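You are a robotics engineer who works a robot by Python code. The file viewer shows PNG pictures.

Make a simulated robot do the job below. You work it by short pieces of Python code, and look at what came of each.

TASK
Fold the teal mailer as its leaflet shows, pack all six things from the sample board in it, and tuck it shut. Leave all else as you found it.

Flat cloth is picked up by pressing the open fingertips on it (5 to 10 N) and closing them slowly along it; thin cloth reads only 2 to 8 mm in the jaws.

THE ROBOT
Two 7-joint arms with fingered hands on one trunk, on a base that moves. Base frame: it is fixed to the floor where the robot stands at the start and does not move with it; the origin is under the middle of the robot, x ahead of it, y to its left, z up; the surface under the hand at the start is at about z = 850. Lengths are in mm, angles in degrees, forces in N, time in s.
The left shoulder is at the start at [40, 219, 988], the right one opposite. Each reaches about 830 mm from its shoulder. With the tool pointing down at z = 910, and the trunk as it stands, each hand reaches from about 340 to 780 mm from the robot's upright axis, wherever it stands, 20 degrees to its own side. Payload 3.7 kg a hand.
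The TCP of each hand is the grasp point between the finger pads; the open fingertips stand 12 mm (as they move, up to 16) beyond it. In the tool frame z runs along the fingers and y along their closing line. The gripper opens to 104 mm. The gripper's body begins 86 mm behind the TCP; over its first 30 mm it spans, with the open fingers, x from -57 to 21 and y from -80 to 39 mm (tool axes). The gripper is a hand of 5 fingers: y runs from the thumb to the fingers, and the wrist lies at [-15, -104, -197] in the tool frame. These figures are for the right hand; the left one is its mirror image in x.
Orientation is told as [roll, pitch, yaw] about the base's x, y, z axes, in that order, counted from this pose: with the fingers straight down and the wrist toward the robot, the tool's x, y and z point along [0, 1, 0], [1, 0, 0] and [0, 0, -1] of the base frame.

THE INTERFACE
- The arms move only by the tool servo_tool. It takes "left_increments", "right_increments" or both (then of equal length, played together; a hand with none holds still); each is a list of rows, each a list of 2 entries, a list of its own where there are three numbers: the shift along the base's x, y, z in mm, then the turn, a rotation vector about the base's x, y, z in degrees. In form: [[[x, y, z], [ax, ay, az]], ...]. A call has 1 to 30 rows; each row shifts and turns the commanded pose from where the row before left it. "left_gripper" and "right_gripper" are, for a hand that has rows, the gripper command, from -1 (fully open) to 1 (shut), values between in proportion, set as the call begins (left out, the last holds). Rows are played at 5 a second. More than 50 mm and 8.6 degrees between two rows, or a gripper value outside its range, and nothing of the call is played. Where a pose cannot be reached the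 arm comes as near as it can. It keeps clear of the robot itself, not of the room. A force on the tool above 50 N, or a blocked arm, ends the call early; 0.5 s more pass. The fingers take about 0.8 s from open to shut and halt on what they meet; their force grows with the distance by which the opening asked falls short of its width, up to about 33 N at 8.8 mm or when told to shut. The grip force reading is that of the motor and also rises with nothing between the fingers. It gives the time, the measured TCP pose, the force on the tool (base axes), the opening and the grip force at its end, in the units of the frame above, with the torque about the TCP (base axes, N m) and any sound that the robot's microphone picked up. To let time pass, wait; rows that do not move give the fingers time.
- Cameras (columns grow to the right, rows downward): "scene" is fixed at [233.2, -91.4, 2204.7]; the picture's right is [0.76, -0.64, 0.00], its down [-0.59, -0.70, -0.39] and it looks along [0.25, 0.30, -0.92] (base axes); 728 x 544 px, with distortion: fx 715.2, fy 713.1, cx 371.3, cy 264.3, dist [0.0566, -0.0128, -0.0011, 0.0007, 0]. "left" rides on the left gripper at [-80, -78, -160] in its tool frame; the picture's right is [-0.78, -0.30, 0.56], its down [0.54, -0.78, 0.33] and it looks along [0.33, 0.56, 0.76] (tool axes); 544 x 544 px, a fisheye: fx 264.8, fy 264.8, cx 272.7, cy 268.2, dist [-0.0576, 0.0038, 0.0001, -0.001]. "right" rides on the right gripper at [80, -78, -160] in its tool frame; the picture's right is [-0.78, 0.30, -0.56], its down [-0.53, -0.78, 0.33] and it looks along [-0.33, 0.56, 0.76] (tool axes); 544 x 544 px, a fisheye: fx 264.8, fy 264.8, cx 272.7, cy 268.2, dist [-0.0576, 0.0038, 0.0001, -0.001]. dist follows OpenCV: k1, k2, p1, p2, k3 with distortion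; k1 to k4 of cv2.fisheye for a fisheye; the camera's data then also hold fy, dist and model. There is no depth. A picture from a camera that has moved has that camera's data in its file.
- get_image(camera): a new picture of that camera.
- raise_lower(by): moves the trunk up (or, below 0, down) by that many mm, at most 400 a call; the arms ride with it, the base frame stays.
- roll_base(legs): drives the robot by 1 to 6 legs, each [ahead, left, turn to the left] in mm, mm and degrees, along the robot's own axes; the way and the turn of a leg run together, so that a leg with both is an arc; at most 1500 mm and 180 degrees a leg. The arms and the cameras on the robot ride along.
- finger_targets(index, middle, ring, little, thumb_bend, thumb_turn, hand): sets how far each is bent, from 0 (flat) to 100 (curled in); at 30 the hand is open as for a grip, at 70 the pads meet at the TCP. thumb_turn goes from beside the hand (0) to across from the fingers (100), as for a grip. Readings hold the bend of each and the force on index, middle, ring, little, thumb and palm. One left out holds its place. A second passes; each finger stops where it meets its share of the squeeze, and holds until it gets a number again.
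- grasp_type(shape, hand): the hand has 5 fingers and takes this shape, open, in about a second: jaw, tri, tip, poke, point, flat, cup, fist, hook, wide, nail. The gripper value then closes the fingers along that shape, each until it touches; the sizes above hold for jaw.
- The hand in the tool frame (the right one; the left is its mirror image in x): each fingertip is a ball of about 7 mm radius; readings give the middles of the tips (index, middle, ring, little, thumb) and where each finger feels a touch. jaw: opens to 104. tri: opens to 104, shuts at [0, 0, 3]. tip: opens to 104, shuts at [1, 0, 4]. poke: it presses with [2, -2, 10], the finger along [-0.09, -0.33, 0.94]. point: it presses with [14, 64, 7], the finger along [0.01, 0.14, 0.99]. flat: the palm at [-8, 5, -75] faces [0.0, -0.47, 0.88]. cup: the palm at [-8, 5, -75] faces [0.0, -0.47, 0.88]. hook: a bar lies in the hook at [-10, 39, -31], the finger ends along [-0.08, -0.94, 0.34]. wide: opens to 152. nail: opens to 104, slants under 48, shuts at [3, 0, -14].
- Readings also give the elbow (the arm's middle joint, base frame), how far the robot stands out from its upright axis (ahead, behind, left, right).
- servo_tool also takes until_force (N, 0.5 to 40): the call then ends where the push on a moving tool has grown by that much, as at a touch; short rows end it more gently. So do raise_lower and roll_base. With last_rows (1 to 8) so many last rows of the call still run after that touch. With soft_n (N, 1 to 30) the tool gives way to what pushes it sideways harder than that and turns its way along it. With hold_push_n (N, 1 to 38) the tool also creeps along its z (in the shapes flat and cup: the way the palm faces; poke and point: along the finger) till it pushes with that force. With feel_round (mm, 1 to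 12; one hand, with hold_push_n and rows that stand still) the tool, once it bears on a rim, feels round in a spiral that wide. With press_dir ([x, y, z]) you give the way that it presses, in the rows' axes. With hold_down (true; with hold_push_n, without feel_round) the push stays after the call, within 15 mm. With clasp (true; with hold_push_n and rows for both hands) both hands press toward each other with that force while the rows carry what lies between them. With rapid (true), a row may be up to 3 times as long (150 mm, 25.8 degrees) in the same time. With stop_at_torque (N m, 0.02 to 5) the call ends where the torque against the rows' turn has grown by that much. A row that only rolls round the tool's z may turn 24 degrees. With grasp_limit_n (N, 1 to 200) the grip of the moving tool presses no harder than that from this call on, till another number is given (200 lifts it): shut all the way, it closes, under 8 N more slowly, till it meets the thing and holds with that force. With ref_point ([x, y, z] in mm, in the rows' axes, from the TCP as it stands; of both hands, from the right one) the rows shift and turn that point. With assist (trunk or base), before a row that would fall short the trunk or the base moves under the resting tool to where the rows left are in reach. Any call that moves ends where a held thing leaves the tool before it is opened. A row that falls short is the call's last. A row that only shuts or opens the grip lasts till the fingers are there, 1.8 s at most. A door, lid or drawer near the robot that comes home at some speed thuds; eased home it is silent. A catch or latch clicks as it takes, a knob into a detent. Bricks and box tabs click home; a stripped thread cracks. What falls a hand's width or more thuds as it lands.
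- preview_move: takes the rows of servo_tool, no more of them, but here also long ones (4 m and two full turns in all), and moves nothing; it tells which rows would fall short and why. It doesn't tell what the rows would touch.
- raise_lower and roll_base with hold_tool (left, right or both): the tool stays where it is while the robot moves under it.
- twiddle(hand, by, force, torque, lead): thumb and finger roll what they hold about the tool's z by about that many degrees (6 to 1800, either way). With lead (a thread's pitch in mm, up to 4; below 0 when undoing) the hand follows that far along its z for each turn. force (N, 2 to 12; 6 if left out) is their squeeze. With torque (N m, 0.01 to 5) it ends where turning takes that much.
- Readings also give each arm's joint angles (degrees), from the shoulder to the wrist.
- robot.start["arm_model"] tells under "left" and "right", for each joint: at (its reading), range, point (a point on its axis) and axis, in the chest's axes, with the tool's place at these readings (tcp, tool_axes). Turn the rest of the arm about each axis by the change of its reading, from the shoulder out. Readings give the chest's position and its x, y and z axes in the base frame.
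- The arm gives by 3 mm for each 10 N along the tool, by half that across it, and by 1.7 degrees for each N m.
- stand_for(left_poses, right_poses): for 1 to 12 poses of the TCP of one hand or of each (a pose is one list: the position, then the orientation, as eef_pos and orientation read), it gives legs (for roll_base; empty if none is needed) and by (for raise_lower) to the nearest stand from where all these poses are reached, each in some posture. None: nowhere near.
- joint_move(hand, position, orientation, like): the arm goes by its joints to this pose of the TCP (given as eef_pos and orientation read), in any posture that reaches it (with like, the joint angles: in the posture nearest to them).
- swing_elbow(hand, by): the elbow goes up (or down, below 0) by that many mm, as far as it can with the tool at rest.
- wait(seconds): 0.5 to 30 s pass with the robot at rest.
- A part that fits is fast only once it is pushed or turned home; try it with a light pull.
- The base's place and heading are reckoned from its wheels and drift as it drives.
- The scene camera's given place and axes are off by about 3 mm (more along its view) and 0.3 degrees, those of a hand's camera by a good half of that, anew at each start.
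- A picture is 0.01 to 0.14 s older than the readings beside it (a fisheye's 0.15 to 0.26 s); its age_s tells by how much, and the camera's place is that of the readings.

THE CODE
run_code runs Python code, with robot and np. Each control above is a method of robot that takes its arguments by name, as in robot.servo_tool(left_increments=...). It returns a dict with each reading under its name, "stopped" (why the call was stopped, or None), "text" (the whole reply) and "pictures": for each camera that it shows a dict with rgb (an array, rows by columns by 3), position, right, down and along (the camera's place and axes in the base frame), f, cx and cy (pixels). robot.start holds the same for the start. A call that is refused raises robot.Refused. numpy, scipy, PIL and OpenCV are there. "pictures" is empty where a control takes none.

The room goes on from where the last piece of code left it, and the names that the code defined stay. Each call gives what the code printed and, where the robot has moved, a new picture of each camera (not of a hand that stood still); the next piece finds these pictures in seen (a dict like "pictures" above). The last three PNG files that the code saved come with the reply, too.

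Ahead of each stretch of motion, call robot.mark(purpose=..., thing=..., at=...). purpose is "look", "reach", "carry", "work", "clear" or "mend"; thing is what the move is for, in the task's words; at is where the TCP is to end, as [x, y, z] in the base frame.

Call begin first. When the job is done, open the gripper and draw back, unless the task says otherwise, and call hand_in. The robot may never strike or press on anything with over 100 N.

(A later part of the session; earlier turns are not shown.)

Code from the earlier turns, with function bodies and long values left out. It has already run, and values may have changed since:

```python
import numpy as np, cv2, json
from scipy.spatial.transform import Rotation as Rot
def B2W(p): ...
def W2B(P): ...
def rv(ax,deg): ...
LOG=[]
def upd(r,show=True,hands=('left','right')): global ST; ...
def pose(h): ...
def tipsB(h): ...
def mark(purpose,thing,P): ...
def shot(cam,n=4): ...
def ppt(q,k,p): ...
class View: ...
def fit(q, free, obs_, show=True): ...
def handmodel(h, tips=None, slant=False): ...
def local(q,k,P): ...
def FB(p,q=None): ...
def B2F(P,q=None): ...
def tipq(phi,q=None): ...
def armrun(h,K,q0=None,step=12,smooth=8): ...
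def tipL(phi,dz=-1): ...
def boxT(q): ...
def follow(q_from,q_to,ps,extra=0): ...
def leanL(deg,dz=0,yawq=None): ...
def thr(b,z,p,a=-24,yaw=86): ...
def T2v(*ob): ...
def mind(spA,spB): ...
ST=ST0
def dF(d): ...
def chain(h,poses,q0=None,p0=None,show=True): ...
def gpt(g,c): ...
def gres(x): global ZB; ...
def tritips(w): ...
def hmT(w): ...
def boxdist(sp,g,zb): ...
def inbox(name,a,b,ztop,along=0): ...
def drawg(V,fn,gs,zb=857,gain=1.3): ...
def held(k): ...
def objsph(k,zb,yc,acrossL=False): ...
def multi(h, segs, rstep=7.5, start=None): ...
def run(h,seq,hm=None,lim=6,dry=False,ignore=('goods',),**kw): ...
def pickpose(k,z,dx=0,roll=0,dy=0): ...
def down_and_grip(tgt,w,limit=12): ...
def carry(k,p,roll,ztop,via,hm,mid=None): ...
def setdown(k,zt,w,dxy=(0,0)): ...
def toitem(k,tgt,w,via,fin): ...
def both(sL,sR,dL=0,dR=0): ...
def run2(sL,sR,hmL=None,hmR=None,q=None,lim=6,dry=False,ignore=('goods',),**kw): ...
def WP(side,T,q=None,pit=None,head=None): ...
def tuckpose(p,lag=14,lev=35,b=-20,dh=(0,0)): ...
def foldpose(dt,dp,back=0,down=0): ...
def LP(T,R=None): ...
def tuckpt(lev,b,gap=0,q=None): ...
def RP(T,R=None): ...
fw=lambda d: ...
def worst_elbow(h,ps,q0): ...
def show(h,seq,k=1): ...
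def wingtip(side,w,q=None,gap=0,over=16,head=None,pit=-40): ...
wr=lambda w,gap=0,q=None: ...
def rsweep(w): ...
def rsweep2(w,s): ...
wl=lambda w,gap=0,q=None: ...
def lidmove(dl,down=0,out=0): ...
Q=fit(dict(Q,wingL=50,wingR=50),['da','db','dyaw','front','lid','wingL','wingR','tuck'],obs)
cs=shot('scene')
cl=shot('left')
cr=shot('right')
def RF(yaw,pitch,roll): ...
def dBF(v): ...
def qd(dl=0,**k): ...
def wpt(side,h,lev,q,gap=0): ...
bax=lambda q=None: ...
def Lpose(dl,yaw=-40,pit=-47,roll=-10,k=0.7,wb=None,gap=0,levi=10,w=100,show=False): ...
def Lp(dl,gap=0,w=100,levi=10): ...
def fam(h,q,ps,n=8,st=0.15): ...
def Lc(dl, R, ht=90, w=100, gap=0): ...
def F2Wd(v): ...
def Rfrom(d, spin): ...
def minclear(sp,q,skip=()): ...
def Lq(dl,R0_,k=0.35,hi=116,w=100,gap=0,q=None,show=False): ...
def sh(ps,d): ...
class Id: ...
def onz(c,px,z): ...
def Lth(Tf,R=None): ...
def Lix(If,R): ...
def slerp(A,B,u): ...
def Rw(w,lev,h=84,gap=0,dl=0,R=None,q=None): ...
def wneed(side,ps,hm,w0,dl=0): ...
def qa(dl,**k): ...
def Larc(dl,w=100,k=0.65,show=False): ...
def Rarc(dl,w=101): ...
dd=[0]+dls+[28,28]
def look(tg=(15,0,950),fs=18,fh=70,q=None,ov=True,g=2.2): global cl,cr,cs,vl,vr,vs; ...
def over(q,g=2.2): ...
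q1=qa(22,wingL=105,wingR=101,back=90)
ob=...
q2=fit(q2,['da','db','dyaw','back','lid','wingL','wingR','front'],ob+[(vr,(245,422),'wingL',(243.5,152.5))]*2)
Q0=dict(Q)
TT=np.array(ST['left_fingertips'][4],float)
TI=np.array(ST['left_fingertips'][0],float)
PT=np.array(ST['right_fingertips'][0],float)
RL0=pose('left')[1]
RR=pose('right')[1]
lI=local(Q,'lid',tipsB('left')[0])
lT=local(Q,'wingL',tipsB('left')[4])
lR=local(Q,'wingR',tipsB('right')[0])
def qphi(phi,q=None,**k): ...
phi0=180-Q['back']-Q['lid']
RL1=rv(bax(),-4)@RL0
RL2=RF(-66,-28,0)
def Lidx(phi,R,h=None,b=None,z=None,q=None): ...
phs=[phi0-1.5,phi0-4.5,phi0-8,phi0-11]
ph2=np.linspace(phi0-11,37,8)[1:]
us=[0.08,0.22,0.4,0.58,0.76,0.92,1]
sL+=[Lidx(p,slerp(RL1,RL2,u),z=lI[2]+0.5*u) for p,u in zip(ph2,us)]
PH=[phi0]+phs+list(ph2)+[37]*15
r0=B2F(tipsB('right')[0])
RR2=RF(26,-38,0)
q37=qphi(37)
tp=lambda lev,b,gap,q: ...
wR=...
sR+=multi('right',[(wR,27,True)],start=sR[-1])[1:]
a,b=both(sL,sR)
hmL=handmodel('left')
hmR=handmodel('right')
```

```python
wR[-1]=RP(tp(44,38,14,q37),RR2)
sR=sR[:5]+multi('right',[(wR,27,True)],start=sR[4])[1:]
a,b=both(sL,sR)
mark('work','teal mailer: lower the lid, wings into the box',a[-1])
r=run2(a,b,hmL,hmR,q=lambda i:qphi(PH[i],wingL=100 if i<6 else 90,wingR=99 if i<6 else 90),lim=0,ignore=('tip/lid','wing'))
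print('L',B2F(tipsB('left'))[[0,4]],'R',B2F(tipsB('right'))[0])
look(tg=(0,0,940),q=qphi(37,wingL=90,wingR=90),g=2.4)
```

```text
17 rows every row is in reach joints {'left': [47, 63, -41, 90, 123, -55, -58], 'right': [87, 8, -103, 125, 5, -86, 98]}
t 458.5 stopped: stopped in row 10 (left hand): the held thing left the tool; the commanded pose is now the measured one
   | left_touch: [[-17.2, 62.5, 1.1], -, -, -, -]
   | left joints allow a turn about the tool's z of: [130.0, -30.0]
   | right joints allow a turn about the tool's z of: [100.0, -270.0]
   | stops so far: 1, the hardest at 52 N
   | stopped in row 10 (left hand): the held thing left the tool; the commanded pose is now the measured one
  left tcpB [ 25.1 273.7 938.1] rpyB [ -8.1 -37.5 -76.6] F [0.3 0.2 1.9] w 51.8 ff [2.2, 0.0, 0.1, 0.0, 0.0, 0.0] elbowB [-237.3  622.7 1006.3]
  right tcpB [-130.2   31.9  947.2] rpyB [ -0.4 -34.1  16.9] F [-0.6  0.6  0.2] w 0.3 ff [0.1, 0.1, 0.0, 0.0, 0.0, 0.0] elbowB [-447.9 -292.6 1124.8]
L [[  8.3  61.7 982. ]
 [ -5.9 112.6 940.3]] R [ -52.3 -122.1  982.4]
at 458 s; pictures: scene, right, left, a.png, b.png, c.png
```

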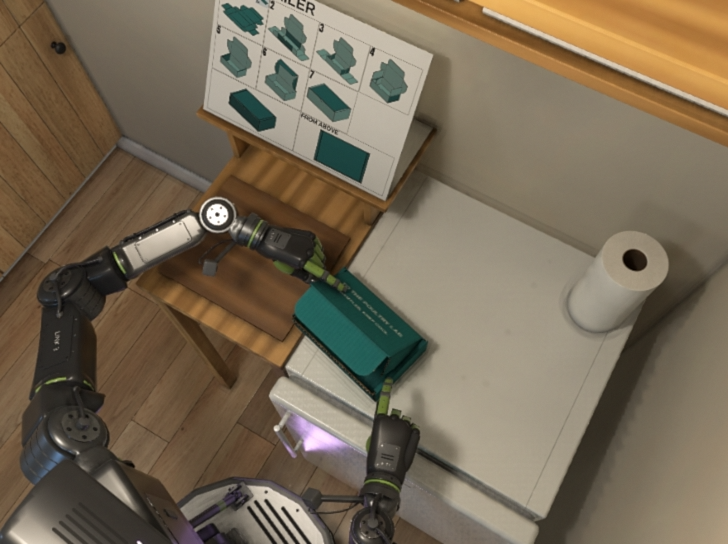

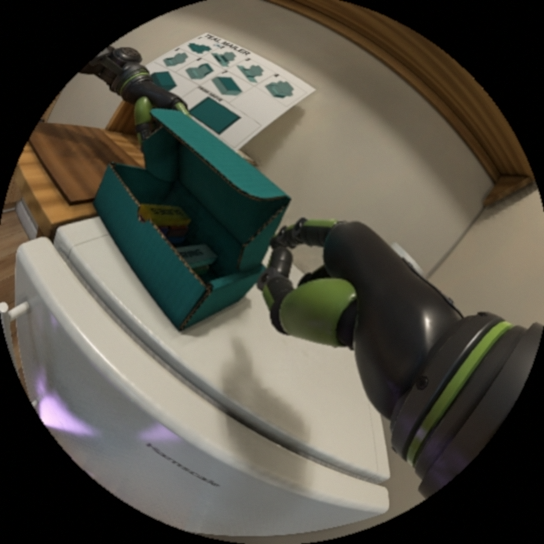

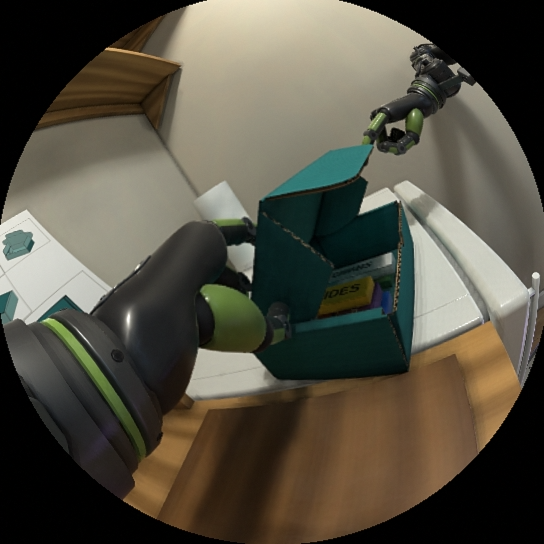

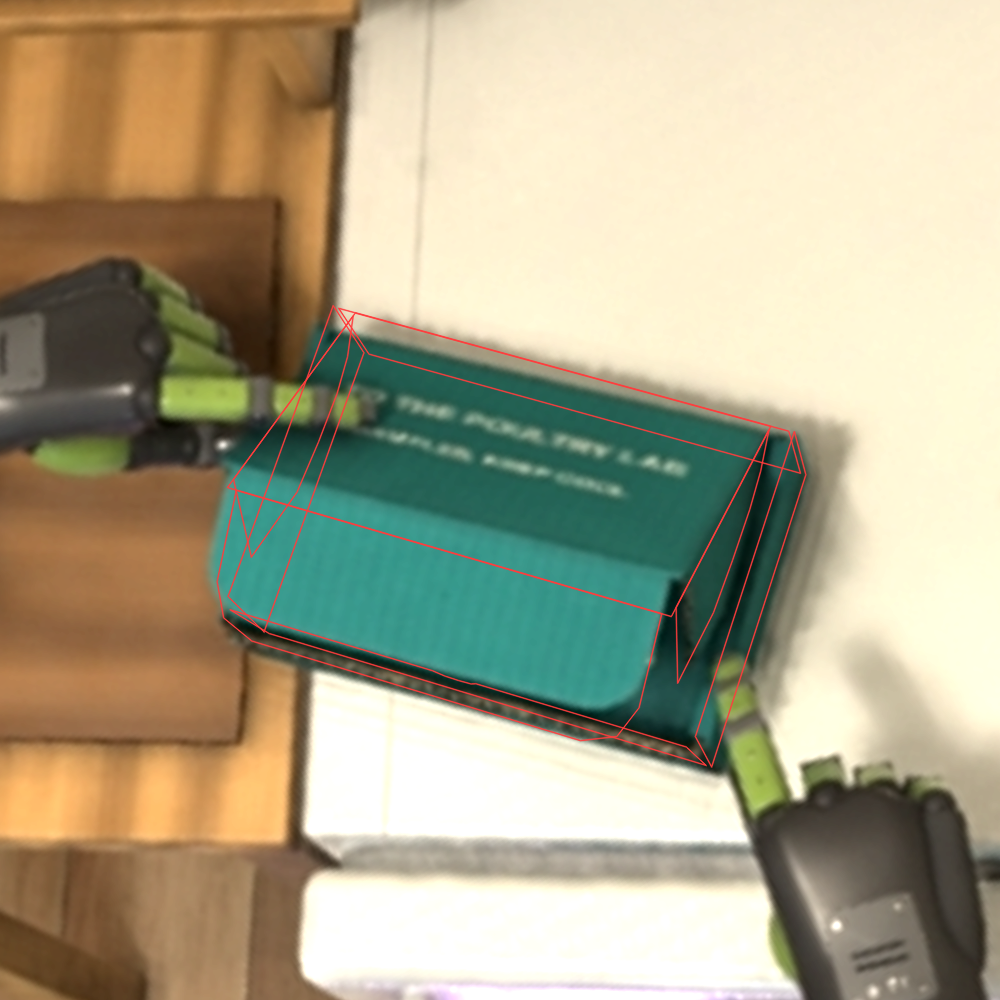

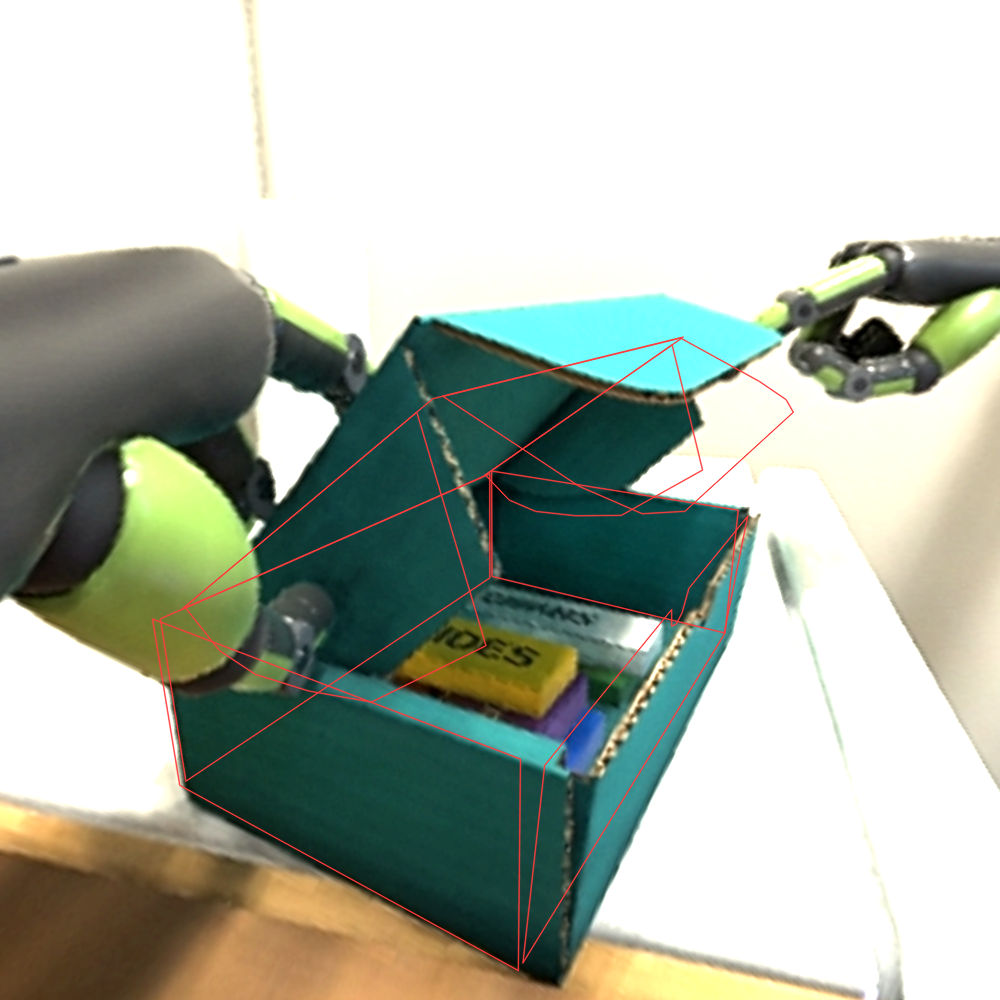

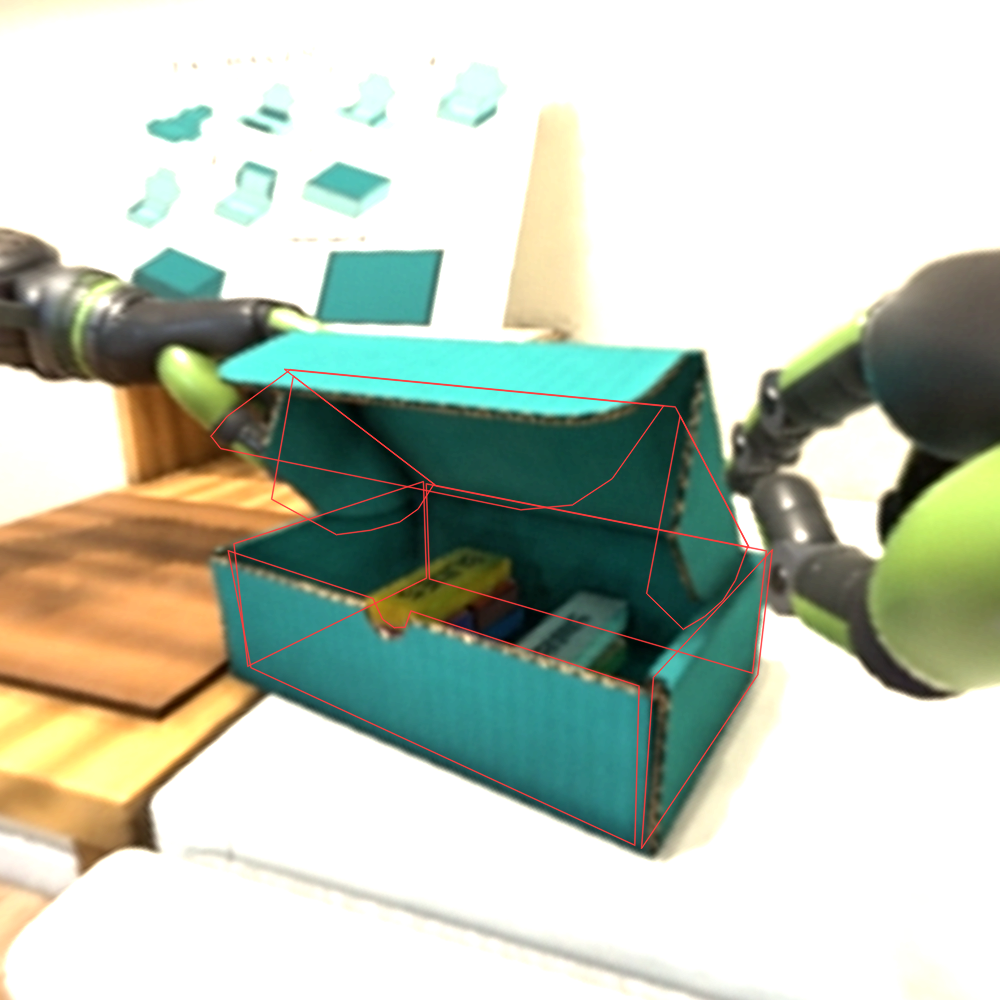

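```python
q1=qphi(47,wingL=90,wingR=90)
ob=[(vr,(214,558),'front',(-133.3,104)),(vr,(703,352),'lid',(268.5,-96)),(vr,(675,535),'wingR',(243.5,-152.5)),(vr,(697,598),'wingR',(195,-152.5)),(vr,(234,671),'floor',(-69,106)),(vr,(654,852),'floor',(-69,-106)),(vr,(365,605),'front',(-133.3,10)),(vr,(412,622),'front',(-133.3,-10)),(vr,(290,334),'lid',(268.5,96)),(vr,(266,445),'wingL',(243.5,152.5)),
(vl,(418,320),'lid',(268.5,96)),(vl,(500,575),'wingL',(243.5,152.5)),(vl,(592,775),'front',(-133.3,104)),(vl,(758,517),'front',(-133.3,-104)),(vl,(567,775),'sideL',(-69,172)),(vl,(190,793),'floor',(69,106.5)),(vl,(560,980),'floor',(-69,106.5)),(vl,(665,296),'lid',(268.5,-96)),(vl,(702,423),'wingR',(243.5,-152.5)),
(vs,(224,462),'lid',(268.5,96)),(vs,(680,580),'lid',(268.5,-96)),(vs,(713,772),'front',(-133.3,-104)),(vr,(570,418),'tuck',(328,-72)),(vl,(665,400),'tuck',(328,72))]
q2=fit(q1,['da','db','dyaw','back','lid','wingL','wingR','front','tuck'],ob); over(q2,2.4)
print('phi',180-q2['back']-q2['lid'],'idx',local(q2,'lid',tipsB('left')[0]),'thumb',B2F(tipsB('left')[4],q2))
print('corner',FB((-70.5,108,850),q2), ST['left_fingertips'])
```

```text
{'da': np.float64(-7.0), 'db': np.float64(163.1), 'dyaw': np.float64(-13.9), 'back': np.float64(89.7), 'lid': np.float64(43.3), 'wingL': np.float64(86.5), 'wingR': np.float64(87.0), 'front': np.float64(84.1), 'tuck': np.float64(64.8)} res [-0.5  0.4  0.7 -0.9  0.2 -0.6  0.2  0.3 -0.2  2.4 -1.7  0.3  0.3  1.5 -0.8 -1.3  2.8  0.2 -3.8  3.  -2.   0.8 -2.1 -1.2  0.5 -2.3 -1.  -0.5 -2.2 -3.7  1.9
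  0.  -1.  -1.3 -2.6  1.4 -0.6  0.   1.1  0.2  1.5 -1.1 -2.1 -5.2 -5.2 -1.7  3.5 -1.5]
phi 47.00204885516853 idx [218.   63.   -6.2] thumb [  4.1 114.4 940.3]
corner [-49.5 284.8 850. ] [[-13.8, 67.7, -1.5], [10.4, -7.0, -59.1], [25.2, -10.1, -61.7], [37.3, -9.9, -66.7], [-1.0, 1.7, -1.4]]
at 458 s; pictures: a.png, b.png, c.png
```

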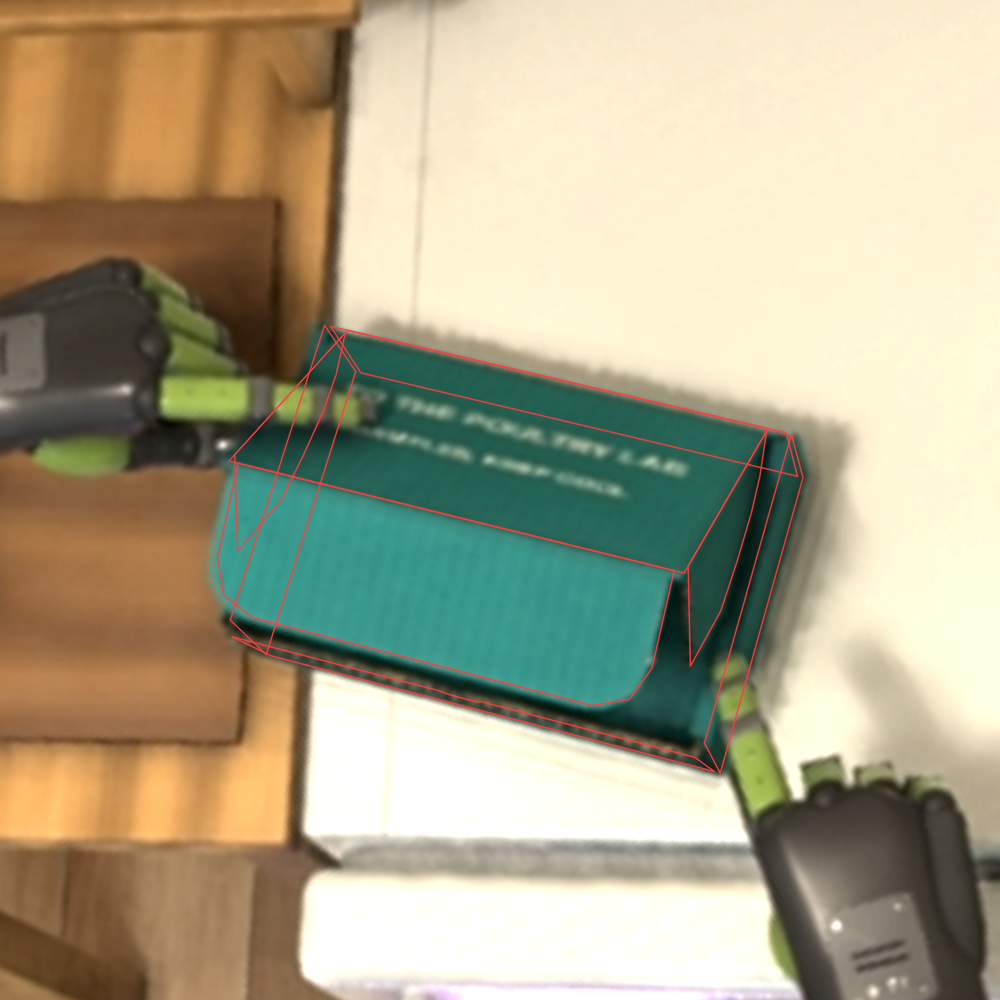

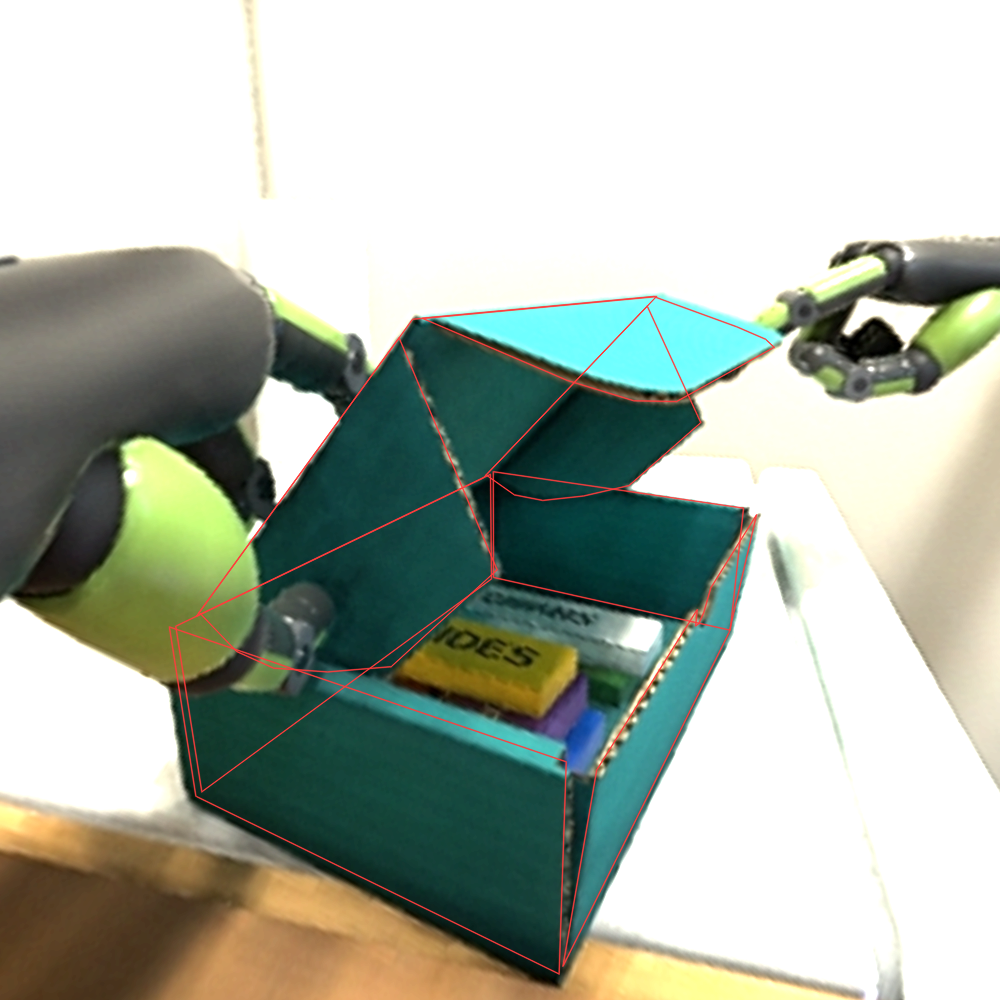

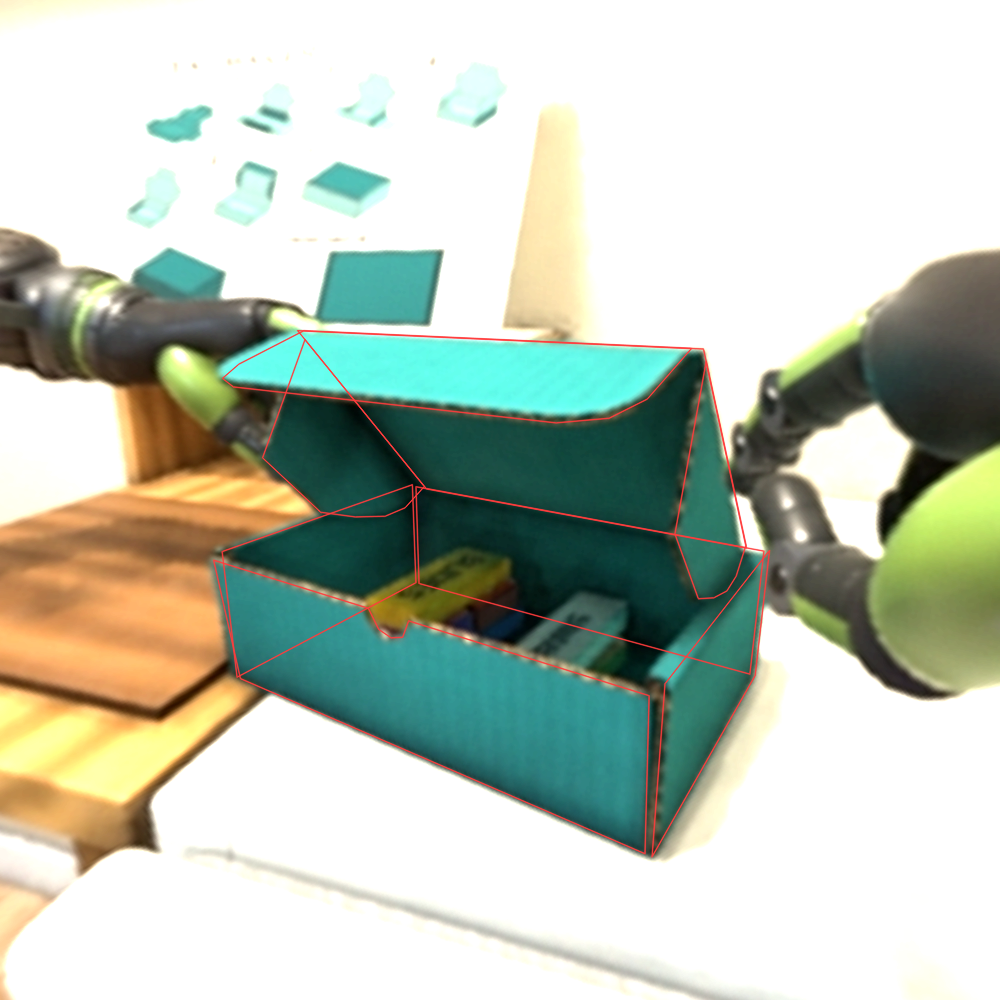

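```python
Q.update(q2); Q0=dict(Q); phi0=180-Q['back']-Q['lid']
print([(e.get('time'),e.get('left_finger bends')) for e in LOG[-7:]] , [k for k in ST if k.startswith('left')])
TT=np.array(ST['left_fingertips'][4],float); TI=np.array(ST['left_fingertips'][0],float); PT=np.array(ST['right_fingertips'][0],float)
RL1=pose('left')[1]; RR=pose('right')[1]; lI=local(Q,'lid',tipsB('left')[0]); RL2=RF(-66,-28,0); RR2=RF(25,-38,0)
us=[0.08,0.25,0.45,0.65,0.85,1]; ph=[phi0+(40-phi0)*u for u in us]
sL=[pose('left')]+[Lidx(p,slerp(RL1,RL2,u),h=lI[0]-2*u) for p,u in zip(ph,us)]; PH=[phi0]+ph+[40]*15
q40=qphi(40); print(B2F(tipsB('right')[0]),B2F(tp(44,38,12,q40)),B2F(tp(59,38,-8.5,q40)))
wR=[RP(FB((-78,-108,1006)),slerp(RR,RR2,0.4)),RP(FB((-92,-55,1020)),slerp(RR,RR2,0.8)),RP(FB((-88,12,1012)),RR2),RP(tp(44,38,12,q40),RR2)]
sR=multi('right',[(wR,27,True)],start=pose('right'))
a,b=both(sL,sR); hmL=handmodel('left'); hmR=handmodel('right')
run2(a,b,hmL,hmR,q=lambda i:qphi(PH[i]),lim=9,ignore=('indextip/lid',),dry=True); show('right',b,3)
```

```text
[(444.3, None), (445.6, None), (448.7, None), (451.3, None), (453.8, None), (456.2, None), (458.5, None)] ['left_eef_pos', 'left_orientation', 'left_force', 'left_moment', 'left_grip_width', 'left_grip_force', 'left_shape', 'left_bend', 'left_finger forces', 'left_fingertips', 'left_joint angles', 'left_elbow', "left joints allow a turn about the tool's z of", 'left_mean force', 'left_touch', 'left hand out of reach, approached as far as the arm can', 'left_still pressing with']
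[ -51.3 -118.4  982.4] [ -82.6   38.  1002.9] [-87.6  38.  978. ]
1 left index/lid:2 thumbtip/wingL:9
1 right forearm/rwall:18 upper/rwall:12
2 left index/lid:2
2 right forearm/rwall:21 upper/rwall:15
3 left index/lid:2
4 left index/lid:2
5 left index/lid:3
6 left index/lid:3
7 left index/lid:3
8 left index/lid:3
9 left index/lid:3
10 left index/lid:3
10 rows every row is in reach joints {'left': [45, 65, -40, 93, 122, -52, -56], 'right': [87, 10, -103, 126, 4, -84, 98]}
0 [  92   47 -109  132    3  -48   91] E [-446. -291. 1125.] W [-315.  -38. 1052.] worst b -293
3 [  92   41 -106  140    4  -64   94] E [-417. -275. 1128.] W [-345.    4. 1071.] worst b -278
6 [  91   25 -103  137    5  -79   96] E [-350. -217. 1122.] W [-344.   72. 1072.] worst b -221
9 [  88   12 -102  128    5  -84   97] E [-307. -156. 1107.] W [-325.  133. 1059.] worst b -160
10 [  87   10 -103  126    4  -84   98] E [-303. -147. 1104.] W [-320.  142. 1055.] worst b -151
at 458 s; pictures: scene
```

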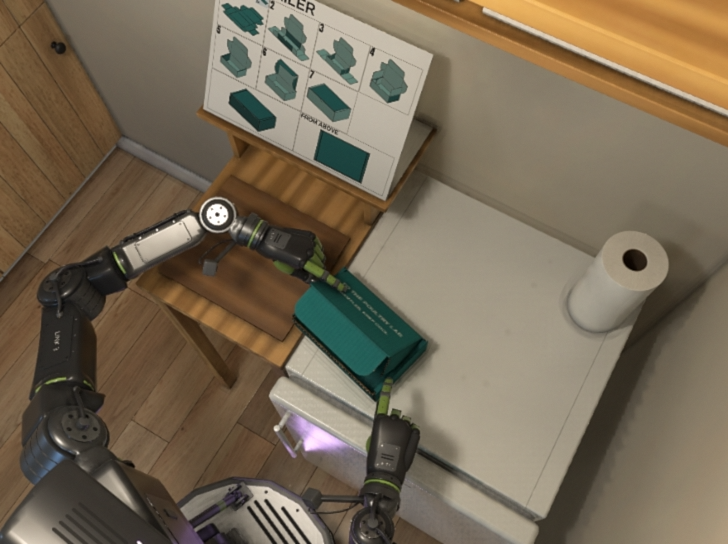

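```python
print([(e.get('time'),e.get('left_bend')) for e in LOG[-7:]])
mark('reach','teal mailer: tuck flap',b[-1])
r=run2(a,b,hmL,hmR,q=lambda i:qphi(PH[i]),lim=0,ignore=('tip/lid',))
print('L',B2F(tipsB('left'))[[0,4]],'R',B2F(tipsB('right'))[0],ST['left_bend'])
look(tg=(0,0,940),q=qphi(40),g=2.2)
```

```text
[(444.3, [29.0, 100.0, 100.0, 100.0, 99.0, 88.0]), (445.6, [29.0, 100.0, 100.0, 100.0, 75.0, 96.0]), (448.7, [29.0, 100.0, 100.0, 100.0, 74.0, 99.0]), (451.3, [29.0, 100.0, 100.0, 100.0, 74.0, 99.0]), (453.8, [27.0, 100.0, 100.0, 100.0, 79.0, 96.0]), (456.2, [27.0, 100.0, 100.0, 100.0, 79.0, 96.0]), (458.5, [25.0, 100.0, 100.0, 100.0, 79.0, 100.0])]
10 rows every row is in reach joints {'left': [45, 65, -40, 93, 122, -52, -56], 'right': [87, 10, -103, 126, 4, -84, 98]}
t 461.0 stopped: None
   | left_touch: [[-16.3, 64.9, 1.6], -, -, -, -]
   | left joints allow a turn about the tool's z of: [140.0, -30.0]
   | right joints allow a turn about the tool's z of: [40.0, -160.0]
   | stops so far: 1, the hardest at 52 N
  left tcpB [ 22.3 282.4 940.8] rpyB [ -0.2 -28.6 -79.5] F [0.8 0.2 4.7] w 52.3 ff [3.5, 0.0, 0.0, 0.1, 0.1, 0.0] elbowB [-241.3  633.  1030.2]
  right tcpB [-125.2  197.3  962.8] rpyB [ -0.  -37.9  11.4] F [-0.6  0.5 -0.5] w 0.3 ff [0.0, 0.0, 0.0, 0.0, 0.0, 0.0] elbowB [-302.3 -144.7 1107.9]
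L [[ 12.3  64.  975.1]
 [ -0.8 121.7 942.8]] R [ -84.8   38.5 1001.4] [25.0, 100.0, 100.0, 100.0, 79.0, 100.0]
at 461 s; pictures: scene, right, left, a.png, b.png, c.png
```

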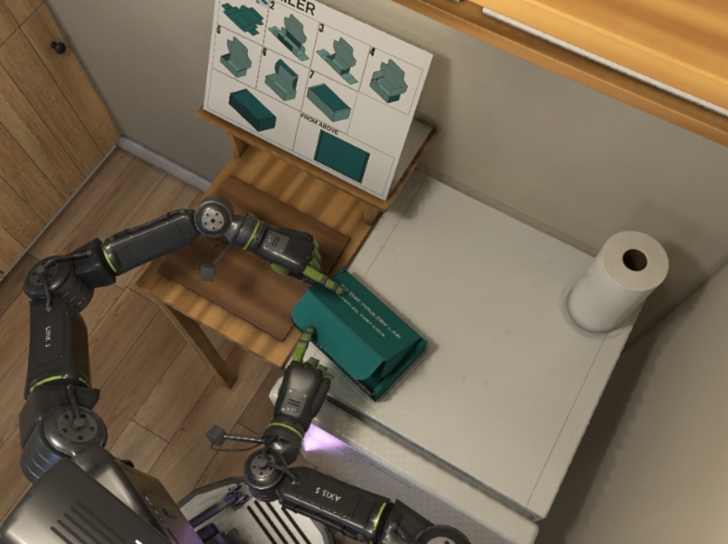

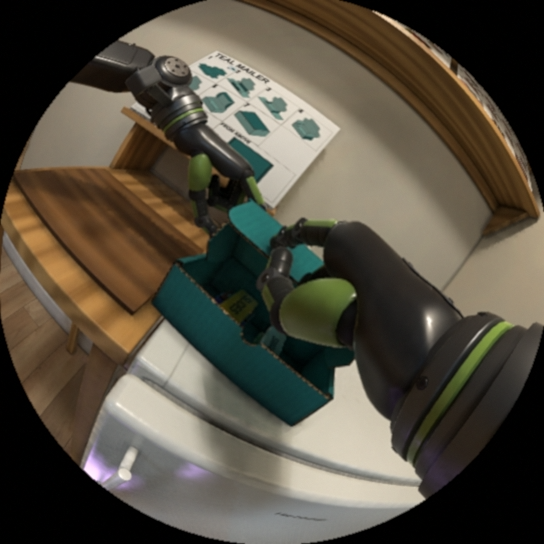

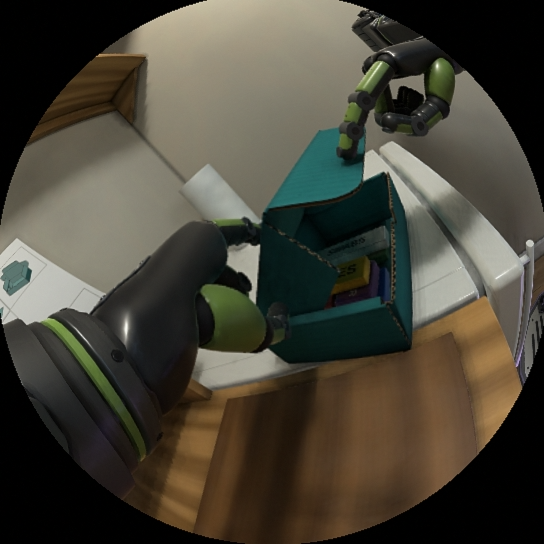

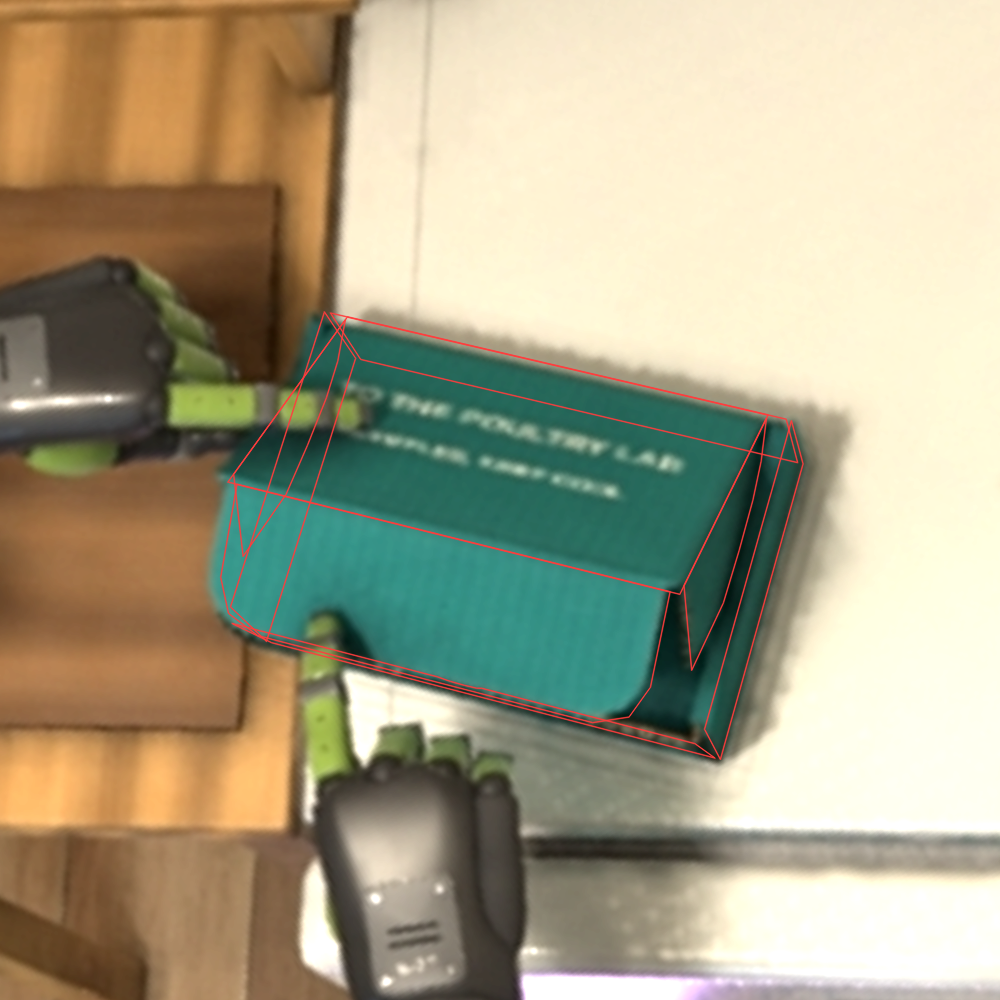

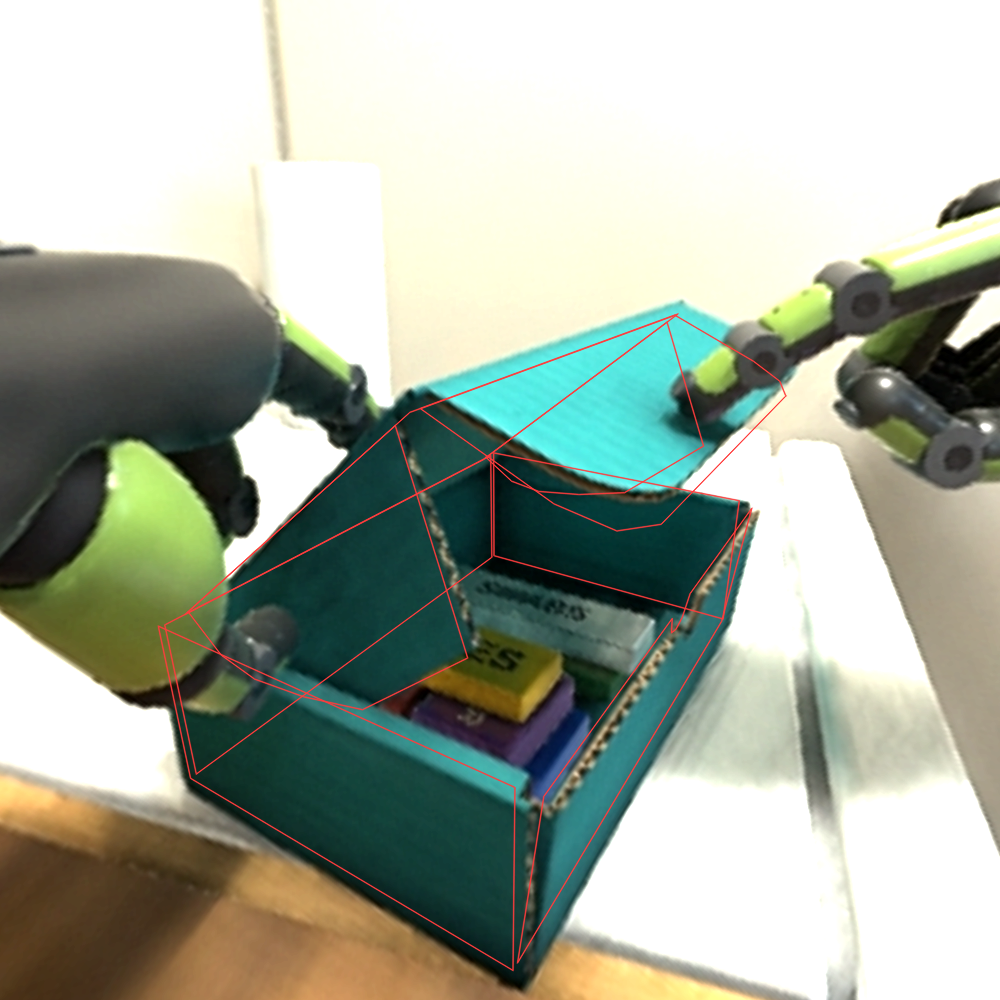

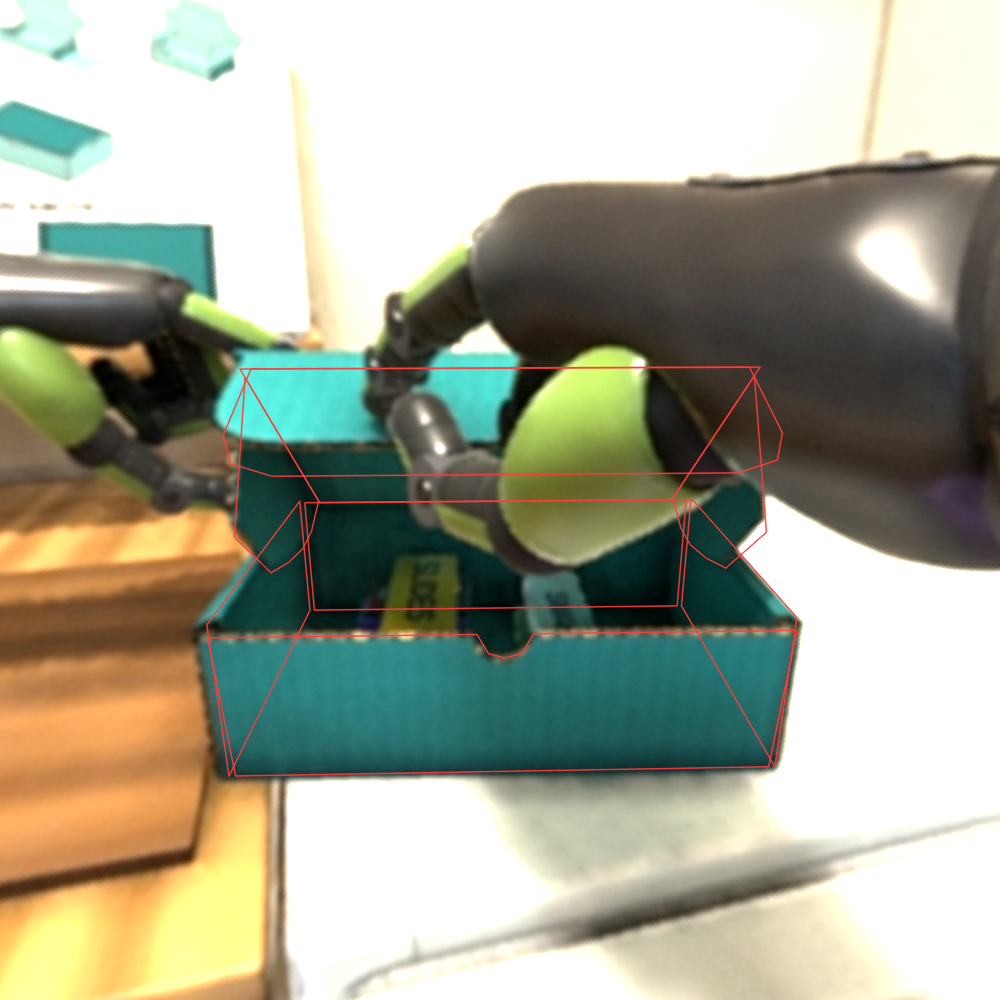

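```python
mark('clear','teal mailer: left thumb off the wing',pose('left'))
r=upd(robot.finger_targets(thumb_bend=50,hand='left'),hands=('left',))
print('L',B2F(tipsB('left'))[[0,4]],ST['left_bend'],ST['left_fingertips'])
look(tg=(0,0,940),q=qphi(42.5),g=2.2)
```

```text
t 462.2 stopped: None
   | left_mean force: [1.0, 0.25, 3.64]
   | left_touch: [[-17.1, 64.2, 0.0], -, -, -, -]
   | right_mean force: [0.15, 0.0, -0.03]
   | stops so far: 1, the hardest at 52 N
  left tcpB [ 22.3 282.5 940.7] rpyB [ -0.2 -28.6 -79.5] F [1.1 0.  3.9] w 69.8 ff [3.4, 0.1, 0.0, 0.0, 0.1, 0.0] elbowB [-241.3  633.  1030.2]
L [[ 12.3  64.1 975. ]
 [ -8.9 134.  931.3]] [25.0, 100.0, 100.0, 100.0, 43.0, 100.0] [[-12.9, 68.0, -1.9], [10.4, -7.0, -59.1], [25.2, -10.1, -61.7], [37.3, -9.9, -66.7], [-3.3, -16.5, 1.7]]
at 462 s; pictures: scene, left, a.png, b.png, c.png
```

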